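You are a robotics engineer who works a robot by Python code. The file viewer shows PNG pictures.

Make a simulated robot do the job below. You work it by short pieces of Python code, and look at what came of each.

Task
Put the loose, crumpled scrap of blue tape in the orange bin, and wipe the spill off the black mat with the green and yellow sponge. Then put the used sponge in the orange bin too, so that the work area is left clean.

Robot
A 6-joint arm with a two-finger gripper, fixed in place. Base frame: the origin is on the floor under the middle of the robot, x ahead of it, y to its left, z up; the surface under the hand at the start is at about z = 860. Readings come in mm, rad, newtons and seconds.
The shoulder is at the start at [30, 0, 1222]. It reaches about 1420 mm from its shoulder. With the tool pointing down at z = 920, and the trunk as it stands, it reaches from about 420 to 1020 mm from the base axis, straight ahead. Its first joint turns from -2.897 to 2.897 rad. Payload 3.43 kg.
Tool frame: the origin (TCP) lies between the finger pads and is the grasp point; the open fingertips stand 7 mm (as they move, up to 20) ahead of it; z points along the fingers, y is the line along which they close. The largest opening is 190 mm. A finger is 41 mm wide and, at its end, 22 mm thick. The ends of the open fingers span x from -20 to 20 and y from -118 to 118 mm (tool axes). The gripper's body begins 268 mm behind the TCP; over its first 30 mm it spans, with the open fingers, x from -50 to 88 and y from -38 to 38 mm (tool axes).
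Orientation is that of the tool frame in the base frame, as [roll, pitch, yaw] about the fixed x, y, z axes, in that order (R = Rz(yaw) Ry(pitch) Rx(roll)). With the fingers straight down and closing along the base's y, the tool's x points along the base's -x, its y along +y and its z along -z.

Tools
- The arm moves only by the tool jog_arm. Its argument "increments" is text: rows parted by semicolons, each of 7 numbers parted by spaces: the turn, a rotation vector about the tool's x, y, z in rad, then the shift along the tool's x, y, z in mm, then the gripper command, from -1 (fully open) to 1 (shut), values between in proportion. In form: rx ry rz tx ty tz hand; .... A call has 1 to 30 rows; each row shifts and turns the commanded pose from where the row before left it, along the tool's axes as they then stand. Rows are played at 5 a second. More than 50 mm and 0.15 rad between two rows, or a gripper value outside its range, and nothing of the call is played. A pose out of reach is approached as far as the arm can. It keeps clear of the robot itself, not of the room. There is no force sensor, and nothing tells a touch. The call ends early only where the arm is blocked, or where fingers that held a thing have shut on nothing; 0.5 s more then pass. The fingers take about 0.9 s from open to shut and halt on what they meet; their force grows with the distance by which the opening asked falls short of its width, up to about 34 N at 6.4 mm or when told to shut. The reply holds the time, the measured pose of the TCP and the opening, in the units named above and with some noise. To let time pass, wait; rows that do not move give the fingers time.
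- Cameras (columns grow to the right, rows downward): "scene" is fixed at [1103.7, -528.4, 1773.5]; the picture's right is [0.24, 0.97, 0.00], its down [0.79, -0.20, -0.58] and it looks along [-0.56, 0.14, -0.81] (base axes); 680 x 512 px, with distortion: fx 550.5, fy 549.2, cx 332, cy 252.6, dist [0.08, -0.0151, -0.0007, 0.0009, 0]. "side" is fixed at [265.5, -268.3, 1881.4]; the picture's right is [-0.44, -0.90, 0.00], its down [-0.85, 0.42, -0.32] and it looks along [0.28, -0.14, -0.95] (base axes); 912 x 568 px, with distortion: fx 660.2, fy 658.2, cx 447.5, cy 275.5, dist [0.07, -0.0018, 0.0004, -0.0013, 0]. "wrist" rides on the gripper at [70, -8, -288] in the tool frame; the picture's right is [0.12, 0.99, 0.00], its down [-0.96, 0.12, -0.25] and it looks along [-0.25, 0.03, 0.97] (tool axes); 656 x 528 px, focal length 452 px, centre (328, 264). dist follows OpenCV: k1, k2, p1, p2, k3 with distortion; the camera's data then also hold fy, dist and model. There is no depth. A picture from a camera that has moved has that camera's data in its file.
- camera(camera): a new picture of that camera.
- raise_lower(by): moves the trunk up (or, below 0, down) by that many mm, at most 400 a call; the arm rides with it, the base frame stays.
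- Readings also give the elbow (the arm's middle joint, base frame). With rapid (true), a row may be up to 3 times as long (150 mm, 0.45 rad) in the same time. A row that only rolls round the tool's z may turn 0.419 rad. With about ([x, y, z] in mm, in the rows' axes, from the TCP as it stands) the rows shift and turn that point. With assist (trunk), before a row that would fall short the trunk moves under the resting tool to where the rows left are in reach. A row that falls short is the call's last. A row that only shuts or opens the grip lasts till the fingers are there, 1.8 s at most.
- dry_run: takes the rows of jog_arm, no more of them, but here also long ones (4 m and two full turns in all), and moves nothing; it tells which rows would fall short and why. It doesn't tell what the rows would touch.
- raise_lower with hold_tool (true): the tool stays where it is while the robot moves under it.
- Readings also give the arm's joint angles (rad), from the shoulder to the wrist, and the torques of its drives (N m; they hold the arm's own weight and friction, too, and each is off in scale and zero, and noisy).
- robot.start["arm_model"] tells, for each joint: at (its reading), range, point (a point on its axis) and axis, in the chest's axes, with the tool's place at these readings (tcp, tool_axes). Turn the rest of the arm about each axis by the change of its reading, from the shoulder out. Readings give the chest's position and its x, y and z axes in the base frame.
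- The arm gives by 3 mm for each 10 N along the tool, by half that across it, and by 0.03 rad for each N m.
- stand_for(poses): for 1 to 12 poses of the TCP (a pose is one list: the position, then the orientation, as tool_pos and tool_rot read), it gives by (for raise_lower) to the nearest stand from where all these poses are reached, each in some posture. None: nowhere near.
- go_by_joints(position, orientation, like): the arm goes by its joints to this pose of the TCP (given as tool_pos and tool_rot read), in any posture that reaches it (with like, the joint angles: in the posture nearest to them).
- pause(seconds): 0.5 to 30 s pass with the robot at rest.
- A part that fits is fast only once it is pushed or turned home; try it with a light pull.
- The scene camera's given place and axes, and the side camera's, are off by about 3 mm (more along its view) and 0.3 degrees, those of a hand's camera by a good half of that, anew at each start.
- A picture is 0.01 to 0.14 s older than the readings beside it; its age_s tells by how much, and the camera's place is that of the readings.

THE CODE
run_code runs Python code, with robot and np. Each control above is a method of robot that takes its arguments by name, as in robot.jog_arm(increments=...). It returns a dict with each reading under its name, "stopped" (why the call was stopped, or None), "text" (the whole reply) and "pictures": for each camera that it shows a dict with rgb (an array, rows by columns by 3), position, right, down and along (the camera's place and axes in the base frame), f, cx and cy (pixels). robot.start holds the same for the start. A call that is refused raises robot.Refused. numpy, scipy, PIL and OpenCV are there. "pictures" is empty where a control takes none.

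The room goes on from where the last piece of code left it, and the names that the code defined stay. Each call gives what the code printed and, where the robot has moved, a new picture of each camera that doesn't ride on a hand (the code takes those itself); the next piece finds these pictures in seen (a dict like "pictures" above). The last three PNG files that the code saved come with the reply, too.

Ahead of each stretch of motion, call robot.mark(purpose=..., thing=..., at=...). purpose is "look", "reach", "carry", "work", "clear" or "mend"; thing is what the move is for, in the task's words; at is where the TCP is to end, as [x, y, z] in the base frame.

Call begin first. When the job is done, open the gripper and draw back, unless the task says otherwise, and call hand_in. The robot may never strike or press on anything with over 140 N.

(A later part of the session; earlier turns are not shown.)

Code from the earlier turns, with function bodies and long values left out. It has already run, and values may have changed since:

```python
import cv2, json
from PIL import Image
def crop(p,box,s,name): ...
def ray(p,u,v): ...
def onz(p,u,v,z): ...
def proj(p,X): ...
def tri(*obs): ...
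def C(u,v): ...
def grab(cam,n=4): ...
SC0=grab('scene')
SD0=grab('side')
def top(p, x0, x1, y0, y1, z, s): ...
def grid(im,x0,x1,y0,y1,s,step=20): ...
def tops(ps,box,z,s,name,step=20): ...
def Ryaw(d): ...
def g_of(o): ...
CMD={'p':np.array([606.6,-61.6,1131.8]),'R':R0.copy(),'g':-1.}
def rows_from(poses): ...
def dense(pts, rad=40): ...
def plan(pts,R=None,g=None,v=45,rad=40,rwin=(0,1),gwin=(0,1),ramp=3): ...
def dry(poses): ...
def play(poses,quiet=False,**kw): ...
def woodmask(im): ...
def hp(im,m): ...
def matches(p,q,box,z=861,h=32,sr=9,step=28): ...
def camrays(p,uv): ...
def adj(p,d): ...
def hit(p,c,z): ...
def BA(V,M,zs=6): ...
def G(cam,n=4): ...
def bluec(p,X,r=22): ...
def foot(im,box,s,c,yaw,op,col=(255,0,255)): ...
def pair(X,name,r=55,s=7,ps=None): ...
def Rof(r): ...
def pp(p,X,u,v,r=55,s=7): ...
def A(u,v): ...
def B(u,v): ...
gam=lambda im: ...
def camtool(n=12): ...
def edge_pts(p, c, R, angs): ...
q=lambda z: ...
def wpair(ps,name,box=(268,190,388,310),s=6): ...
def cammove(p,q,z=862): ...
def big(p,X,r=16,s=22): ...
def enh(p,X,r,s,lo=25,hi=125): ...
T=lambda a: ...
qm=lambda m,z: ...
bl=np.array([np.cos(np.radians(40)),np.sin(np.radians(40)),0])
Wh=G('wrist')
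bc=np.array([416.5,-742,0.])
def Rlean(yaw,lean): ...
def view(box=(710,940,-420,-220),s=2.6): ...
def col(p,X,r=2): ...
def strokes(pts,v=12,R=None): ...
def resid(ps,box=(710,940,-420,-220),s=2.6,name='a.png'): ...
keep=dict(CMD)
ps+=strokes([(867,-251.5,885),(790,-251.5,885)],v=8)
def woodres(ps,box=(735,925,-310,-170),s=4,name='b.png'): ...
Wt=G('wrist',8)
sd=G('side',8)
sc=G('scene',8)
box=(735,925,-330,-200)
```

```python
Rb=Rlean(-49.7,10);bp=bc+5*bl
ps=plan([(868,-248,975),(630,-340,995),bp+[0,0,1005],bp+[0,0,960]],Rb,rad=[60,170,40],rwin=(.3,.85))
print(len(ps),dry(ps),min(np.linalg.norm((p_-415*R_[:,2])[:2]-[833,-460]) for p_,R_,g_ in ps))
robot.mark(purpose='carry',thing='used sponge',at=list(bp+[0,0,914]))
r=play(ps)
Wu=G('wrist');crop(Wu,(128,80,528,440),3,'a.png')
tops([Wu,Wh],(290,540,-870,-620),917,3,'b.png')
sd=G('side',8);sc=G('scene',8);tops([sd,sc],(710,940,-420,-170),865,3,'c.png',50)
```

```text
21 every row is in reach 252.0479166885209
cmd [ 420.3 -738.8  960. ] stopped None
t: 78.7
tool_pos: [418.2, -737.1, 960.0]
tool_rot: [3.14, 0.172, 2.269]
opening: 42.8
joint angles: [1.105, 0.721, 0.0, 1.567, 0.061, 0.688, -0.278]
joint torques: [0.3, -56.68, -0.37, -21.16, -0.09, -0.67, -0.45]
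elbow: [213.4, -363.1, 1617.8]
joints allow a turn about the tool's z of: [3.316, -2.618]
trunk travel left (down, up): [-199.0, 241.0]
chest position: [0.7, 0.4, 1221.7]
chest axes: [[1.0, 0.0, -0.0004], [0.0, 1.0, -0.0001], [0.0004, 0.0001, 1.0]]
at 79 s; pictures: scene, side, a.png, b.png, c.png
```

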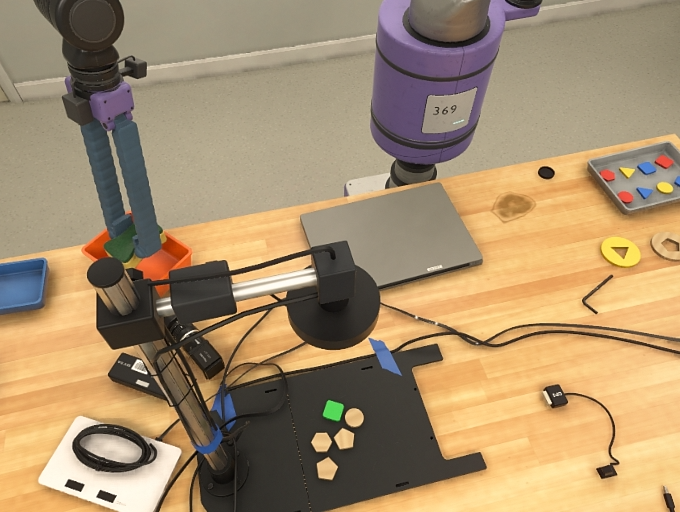

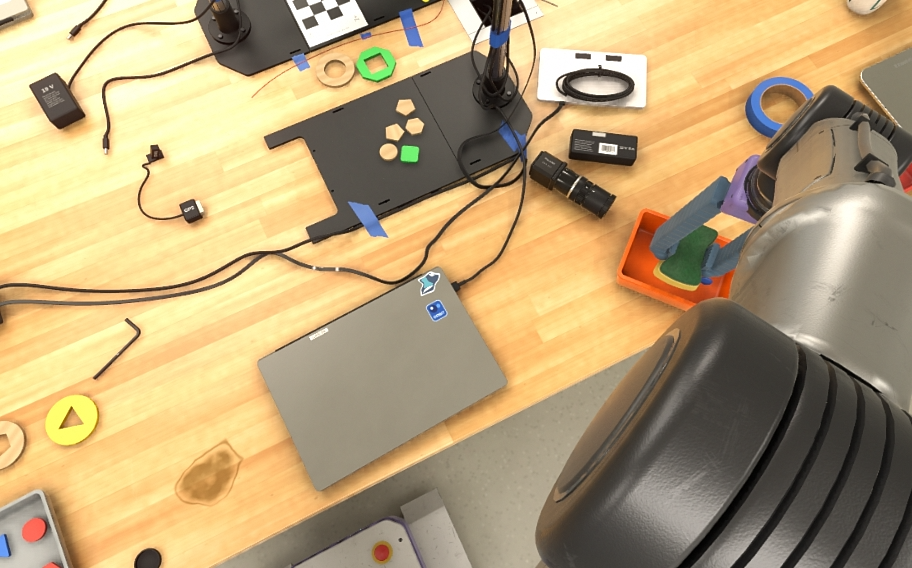

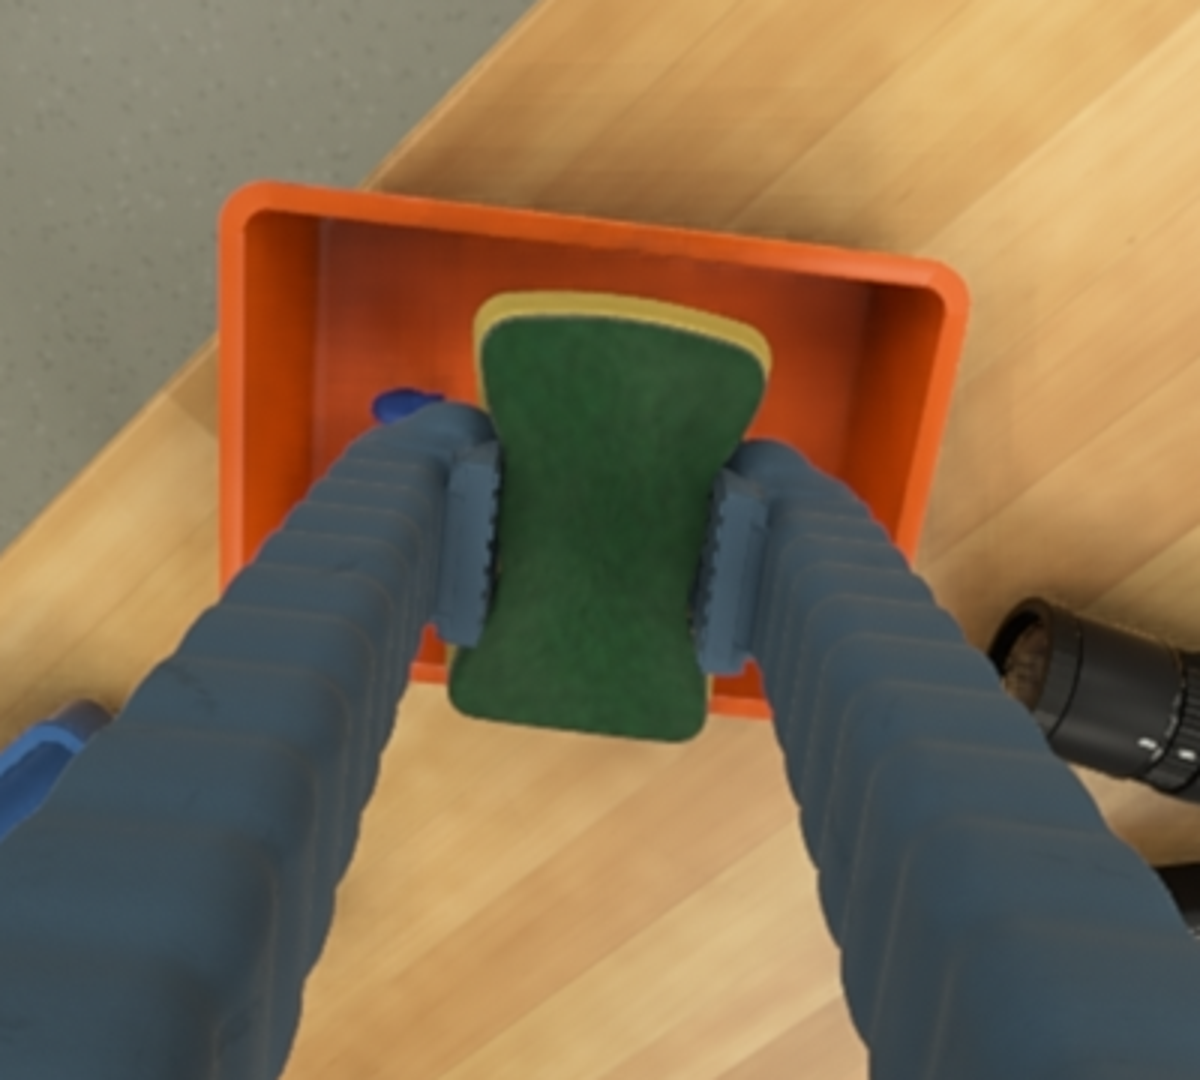

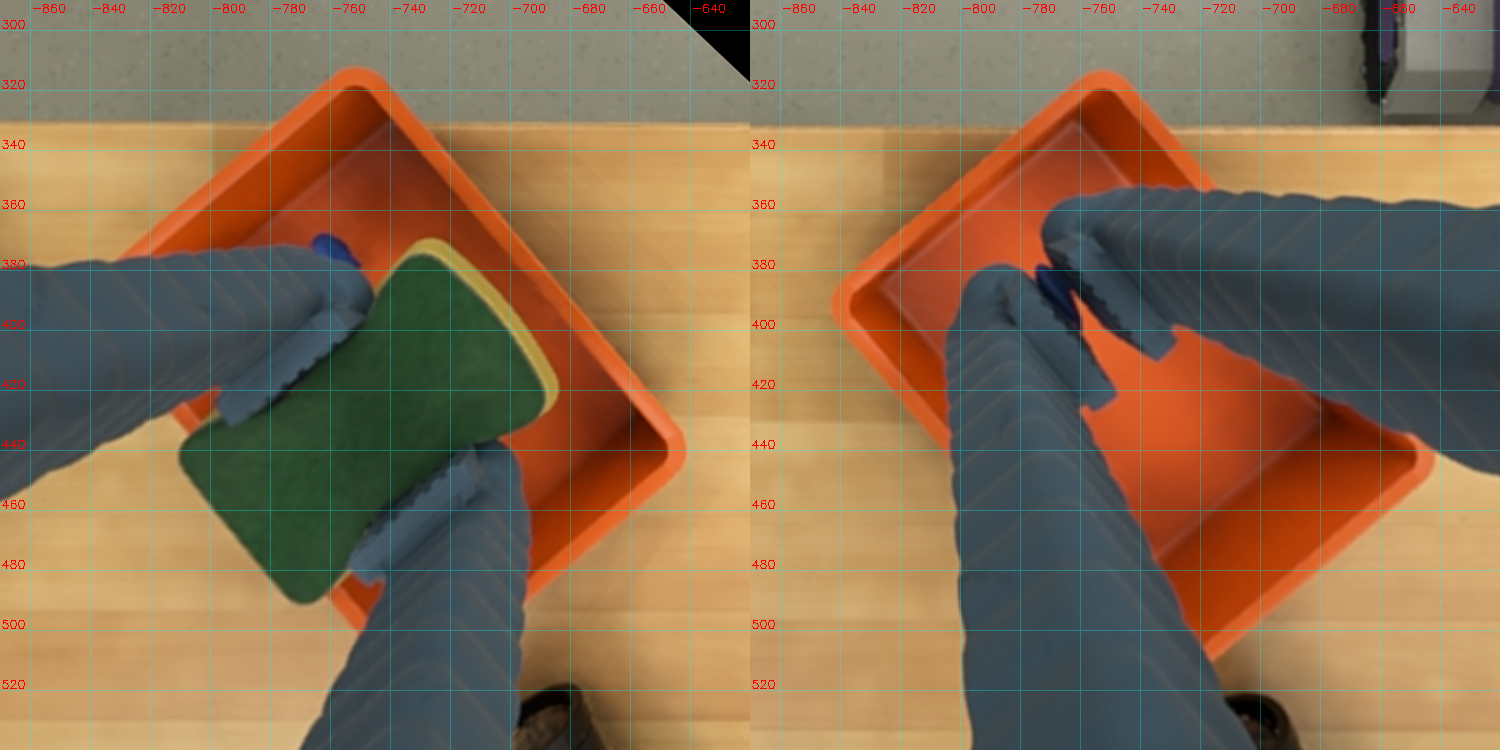

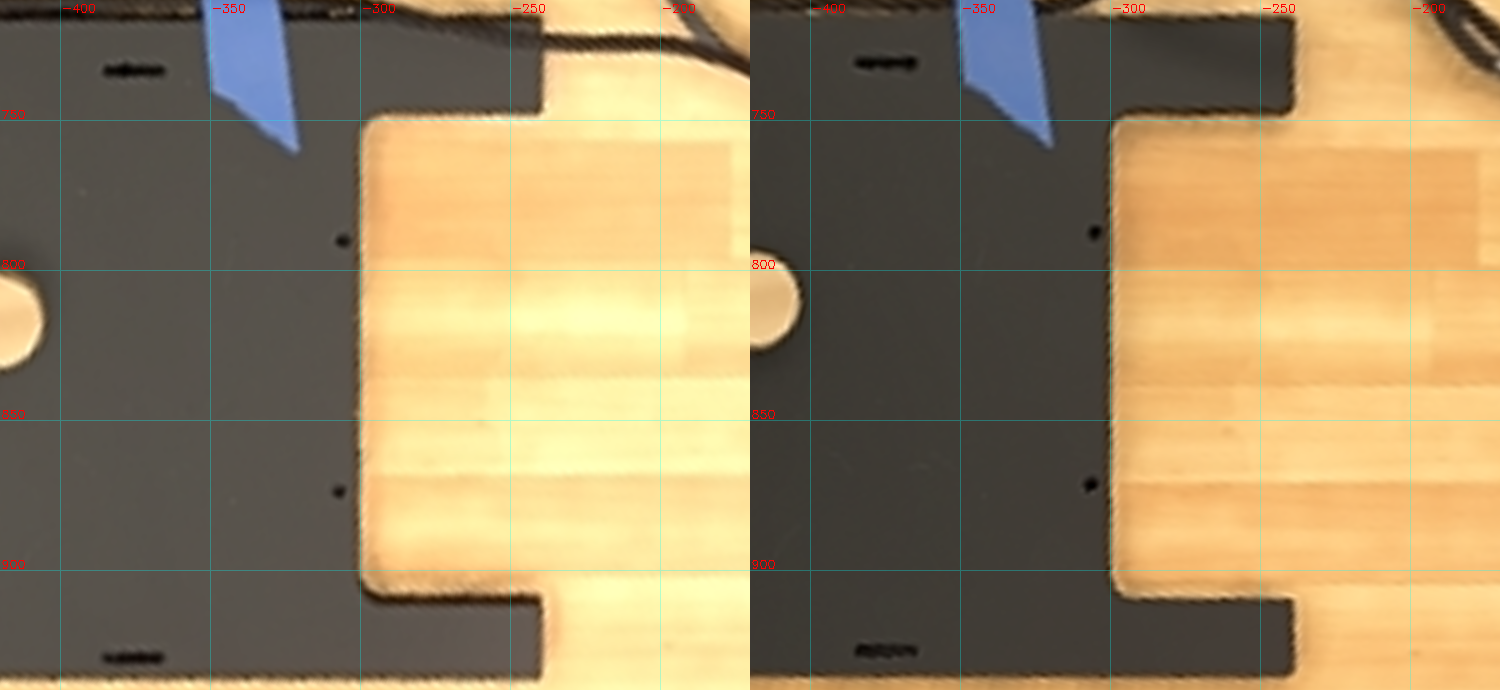

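```python
bw=np.array([-bl[1],bl[0],0])
f=lambda u,v,z:(lambda X:(round((X-bc)@bl,1),round((X-bc)@bw,1)))(onz(Wu,128+(u+.5)/3-.5,80+(v+.5)/3-.5,z))
print('sponge near bottom',f(620,294,932),'near top',f(620,318,961),'far top',f(575,733,961))
print('rim near',f(300,214,917),f(595,247,917),f(900,284,917),'rim far',f(430,663,917),f(745,698,917),'ends',f(244,400,917),f(922,430,917))
```

```text
sponge near bottom (np.float64(4.9), np.float64(51.8)) near top (np.float64(4.9), np.float64(53.7)) far top (np.float64(6.6), np.float64(-44.8))
rim near (np.float64(-69.9), np.float64(57.6)) (np.float64(-1.9), np.float64(58.4)) (np.float64(69.4), np.float64(58.5)) rim far (np.float64(-32.5), np.float64(-55.6)) (np.float64(51.6), np.float64(-55.3)) ends (np.float64(-82.3), np.float64(11.2)) (np.float64(82.1), np.float64(24.1))
at 79 s; pictures: none, as the robot has not moved
```

```python
bp2=bp-2.6*bw
robot.mark(purpose='carry',thing='used sponge',at=list(bp2+[0,0,913]))
r=play(plan([bp2+[0,0,946],bp2+[0,0,913]],Rb,v=16,rad=8,ramp=2))
robot.mark(purpose='clear',thing='used sponge',at=list(bp2+[0,0,913]))
r=play([(CMD['p'],Rb,g_of(55)),(CMD['p'],Rb,g_of(70))])
Wv=G('wrist');crop(Wv,(128,80,528,440),3,'a.png');pair([417,-742,890],'b.png',r=70,s=5)
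```

```text
cmd [ 422.  -740.8  913. ] stopped None
t: 79.9
tool_pos: [420.6, -739.2, 914.0]
tool_rot: [-3.141, 0.172, 2.269]
opening: 42.8
joint angles: [1.103, 0.775, 0.0, 1.583, 0.066, 0.618, -0.281]
joint torques: [0.58, -59.66, -0.74, -19.95, -0.01, -0.7, -0.45]
elbow: [223.5, -386.5, 1597.0]
joints allow a turn about the tool's z of: [3.316, -2.618]
trunk travel left (down, up): [-199.0, 241.0]
chest position: [1.0, 0.0, 1221.6]
chest axes: [[1.0, 0.0, -0.0007], [0.0, 1.0, 0.0003], [0.0007, -0.0003, 1.0]]
cmd [ 422.  -740.8  913. ] stopped None
t: 80.9
tool_pos: [420.4, -739.0, 913.8]
tool_rot: [-3.138, 0.17, 2.269]
opening: 69.5
joint angles: [1.103, 0.777, 0.0, 1.583, 0.065, 0.618, -0.279]
joint torques: [0.48, -58.39, -0.44, -19.45, -0.01, -0.72, -0.46]
elbow: [226.5, -385.5, 1595.6]
joints allow a turn about the tool's z of: [3.316, -2.618]
trunk travel left (down, up): [-199.0, 241.0]
chest position: [0.8, 0.2, 1221.7]
chest axes: [[1.0, 0.0, -0.0005], [0.0, 1.0, 0.0001], [0.0005, -0.0001, 1.0]]
at 81 s; pictures: scene, side, a.png, b.png
```

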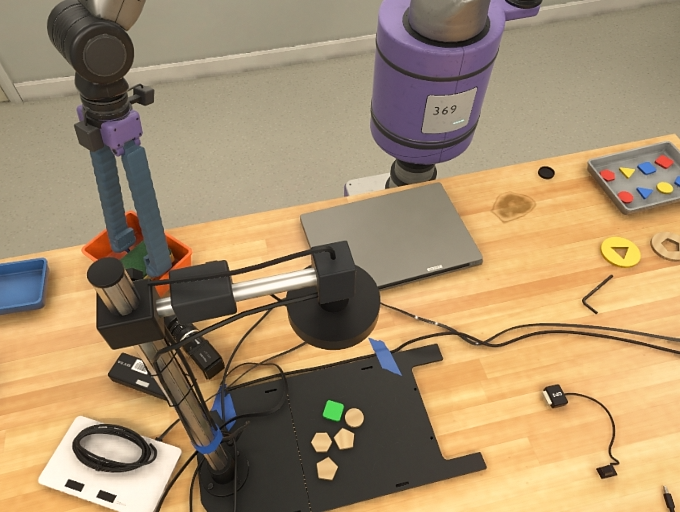

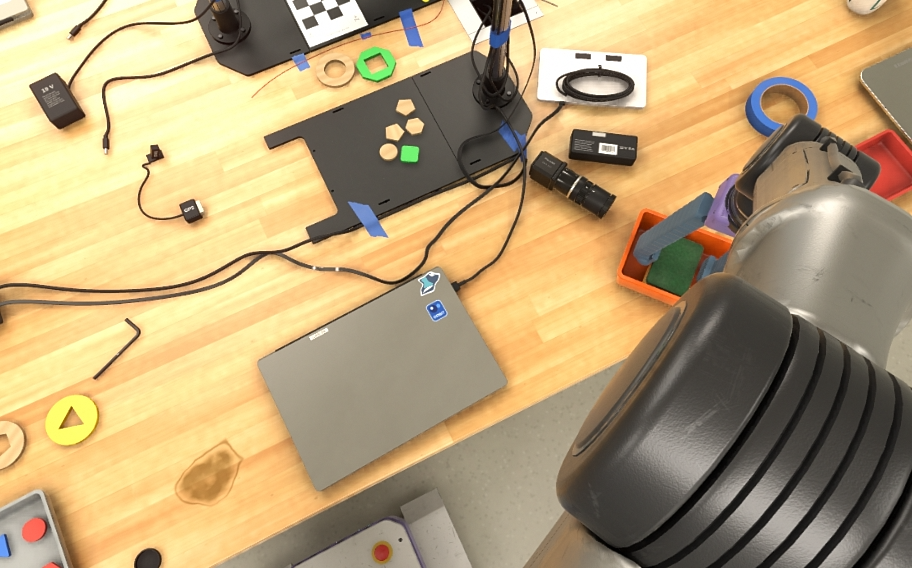

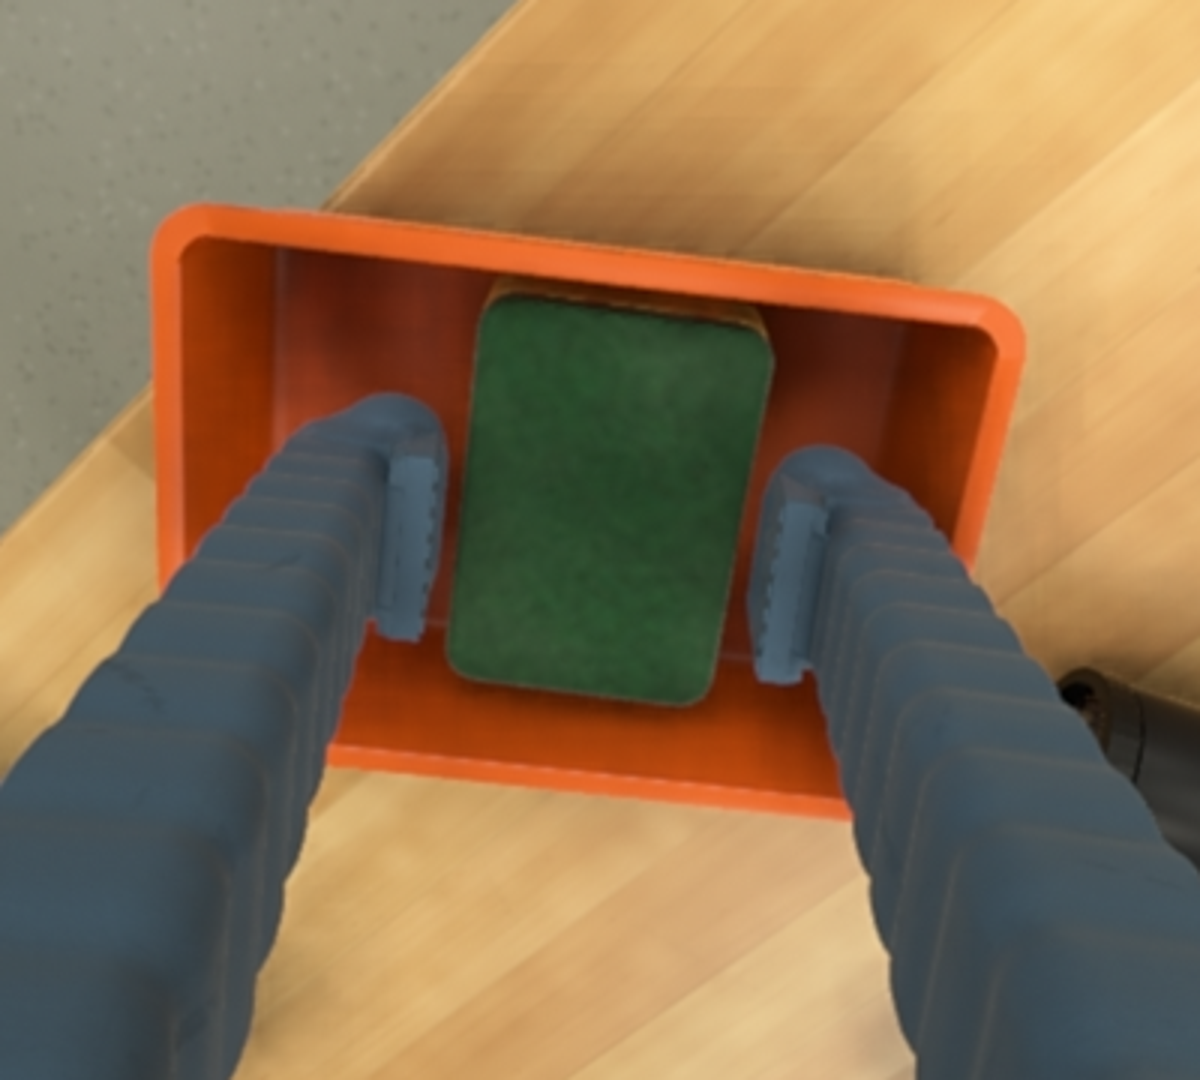

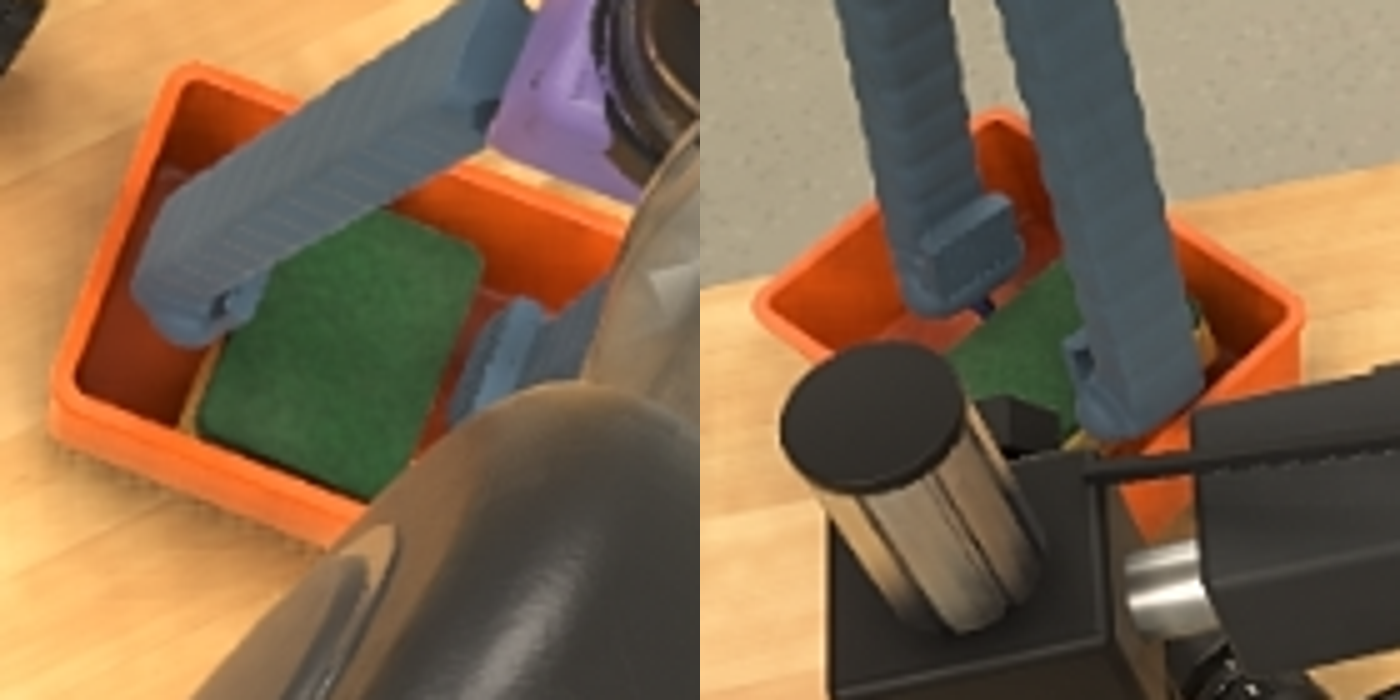

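```python
end=bp2+25*bw+[0,0,1110]
robot.mark(purpose='clear',thing='used sponge',at=list(end))
r=play(plan([bp2+[0,0,980],end],Rb,-1.0,v=36,rad=30,gwin=(.33,1)))
Wz=G('wrist');crop(Wz,(128,80,528,440),3,'a.png')
sd=G('side',6);sc=G('scene',6)
ims=[]
for a,b in((sd,SD0),(sc,SC0)):
    d=np.abs(a['rgb'].astype(float)-b['rgb']).max(2);ims.append(cv2.resize(np.clip(d*3,0,255).astype(np.uint8),(int(d.shape[1]*512/d.shape[0]),512)))
Image.fromarray(np.hstack(ims)).save('b.png');resid([sd,sc],name='c.png')
```

```text
cmd [ 405.9 -721.6 1110. ] stopped None
t: 83.2
tool_pos: [405.1, -721.1, 1110.8]
tool_rot: [-3.139, 0.174, 2.269]
opening: 190.1
joint angles: [1.112, 0.557, 0.0, 1.497, 0.049, 0.915, -0.265]
joint torques: [0.07, -51.82, -0.5, -23.33, 0.11, -0.6, -0.45]
elbow: [182.7, -304.0, 1682.2]
joints allow a turn about the tool's z of: [3.142, -2.618]
trunk travel left (down, up): [-199.0, 241.0]
chest position: [1.0, -1.0, 1220.0]
chest axes: [[1.0, 0.0, -0.0005], [0.0, 1.0, 0.0006], [0.0005, -0.0006, 1.0]]
at 83 s; pictures: scene, side, a.png, b.png, c.png
```

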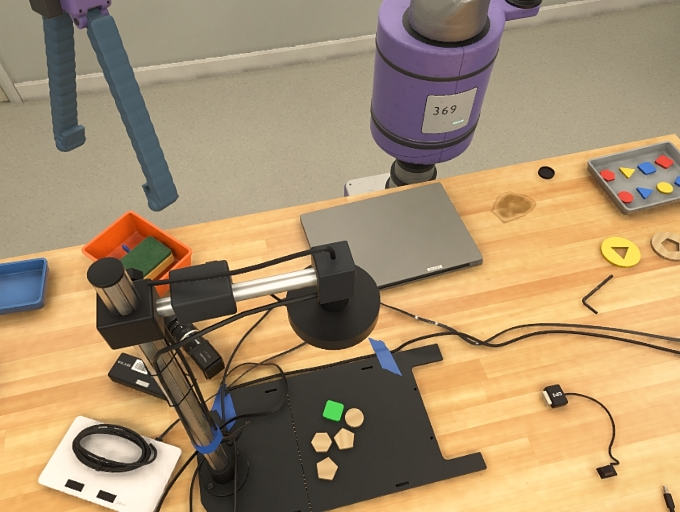

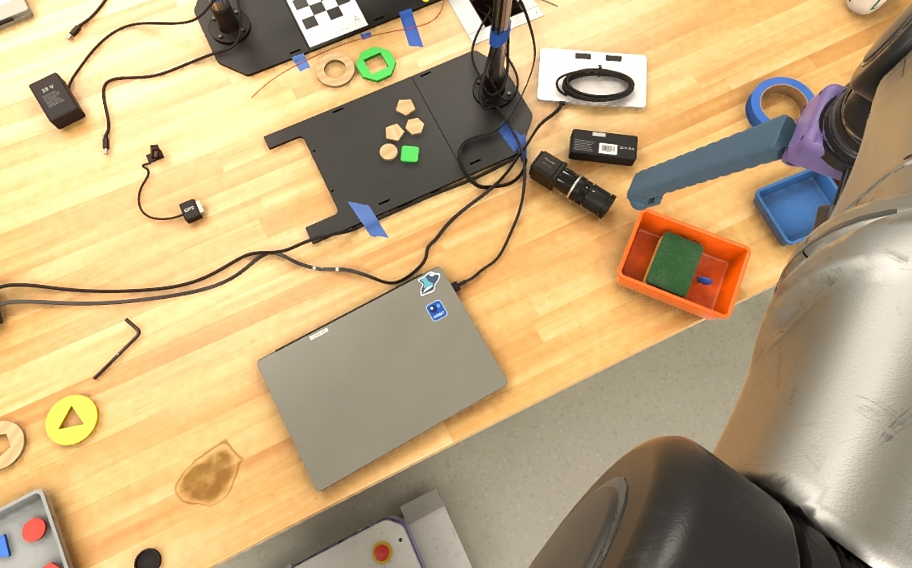

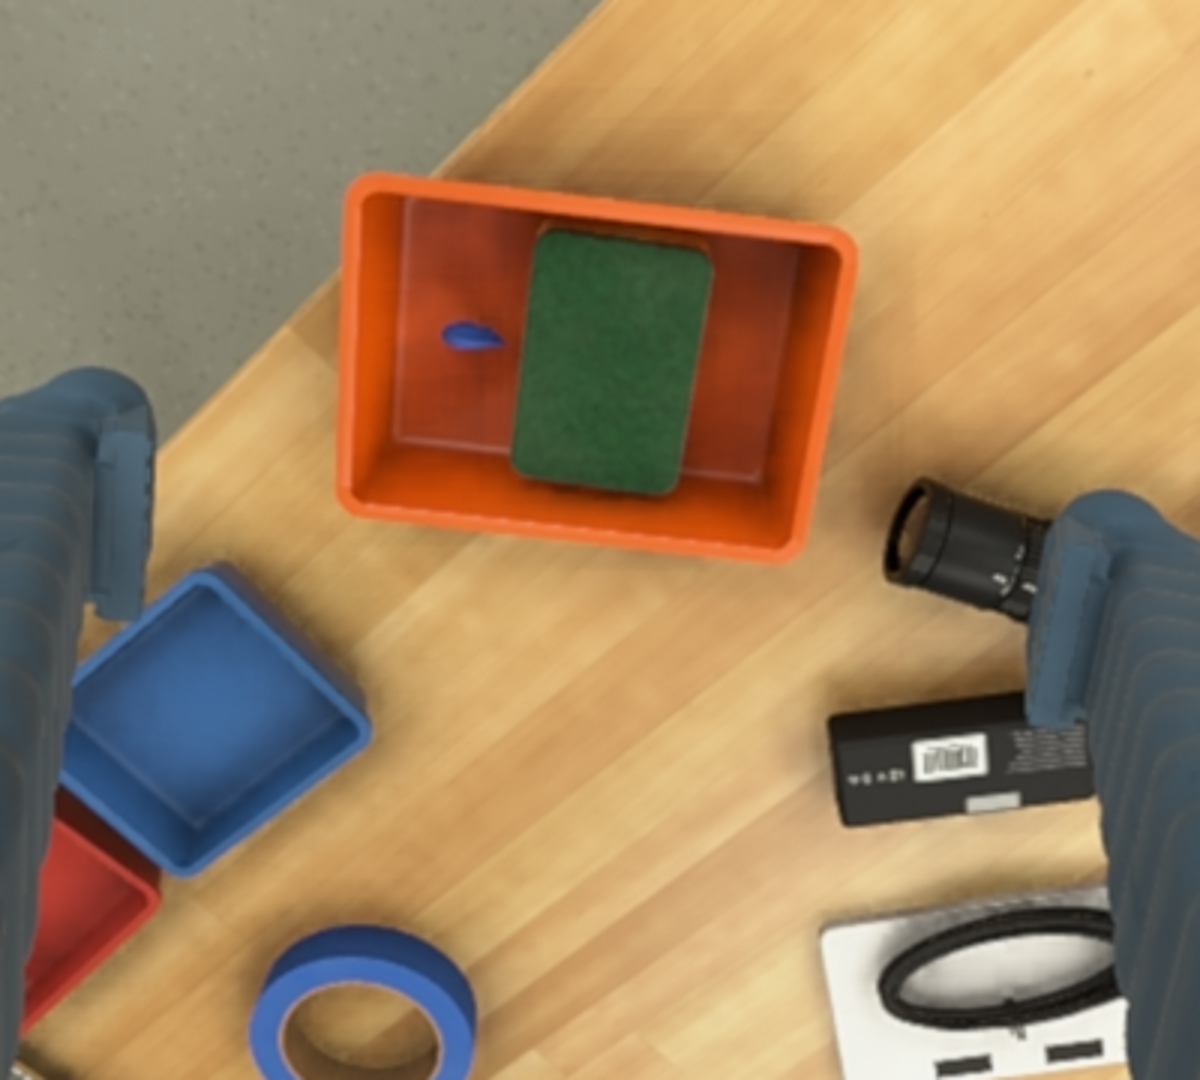

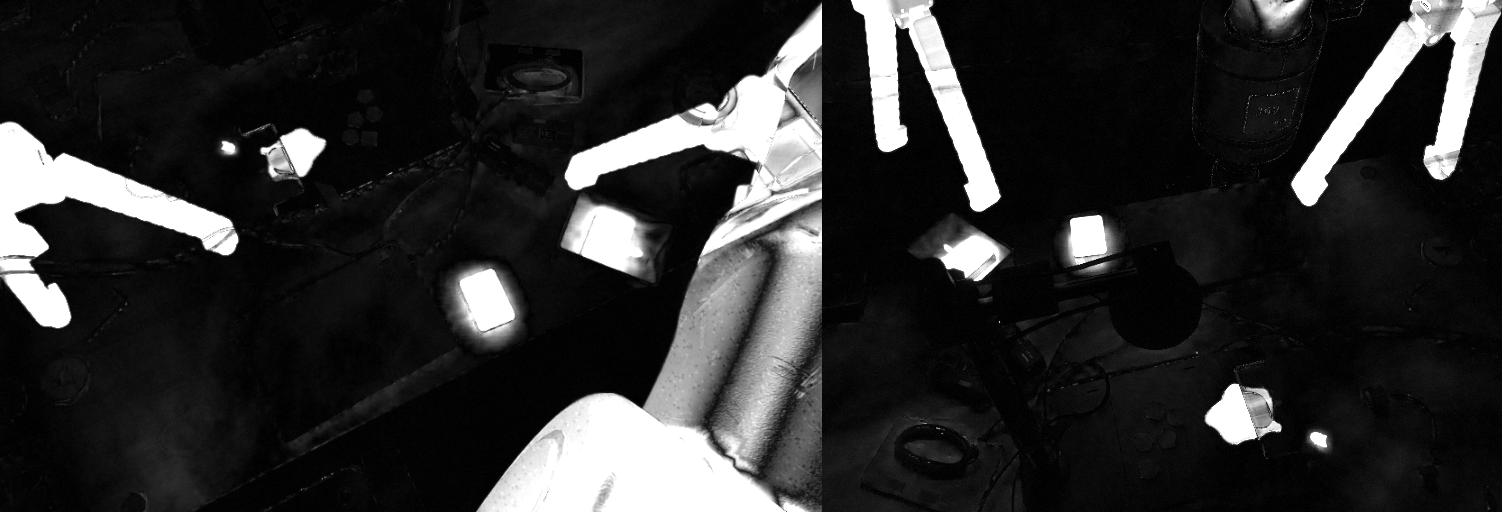

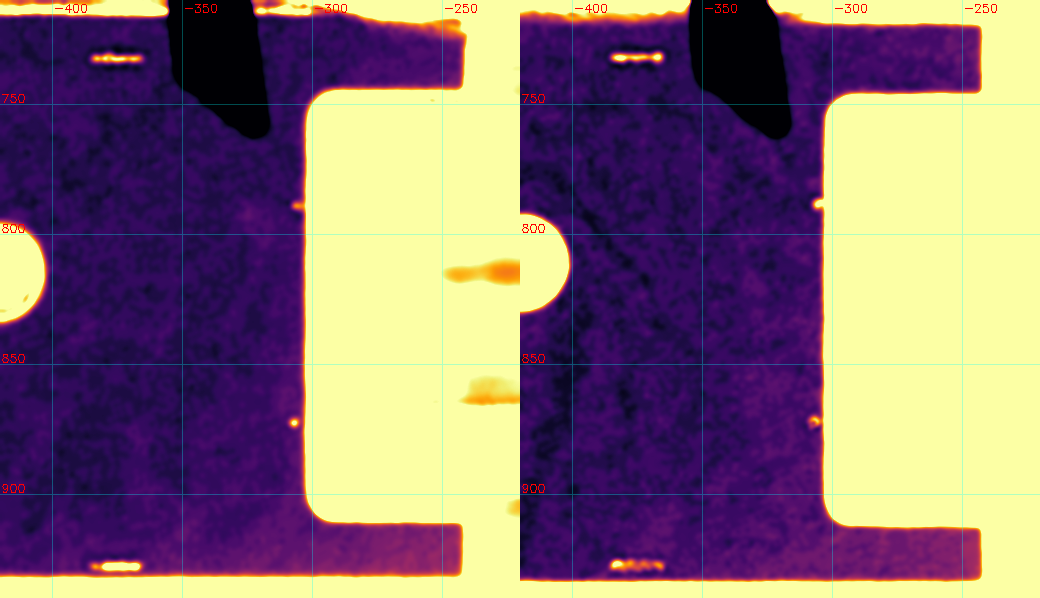

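Request:
hand_in()

```text
Handed in.
```

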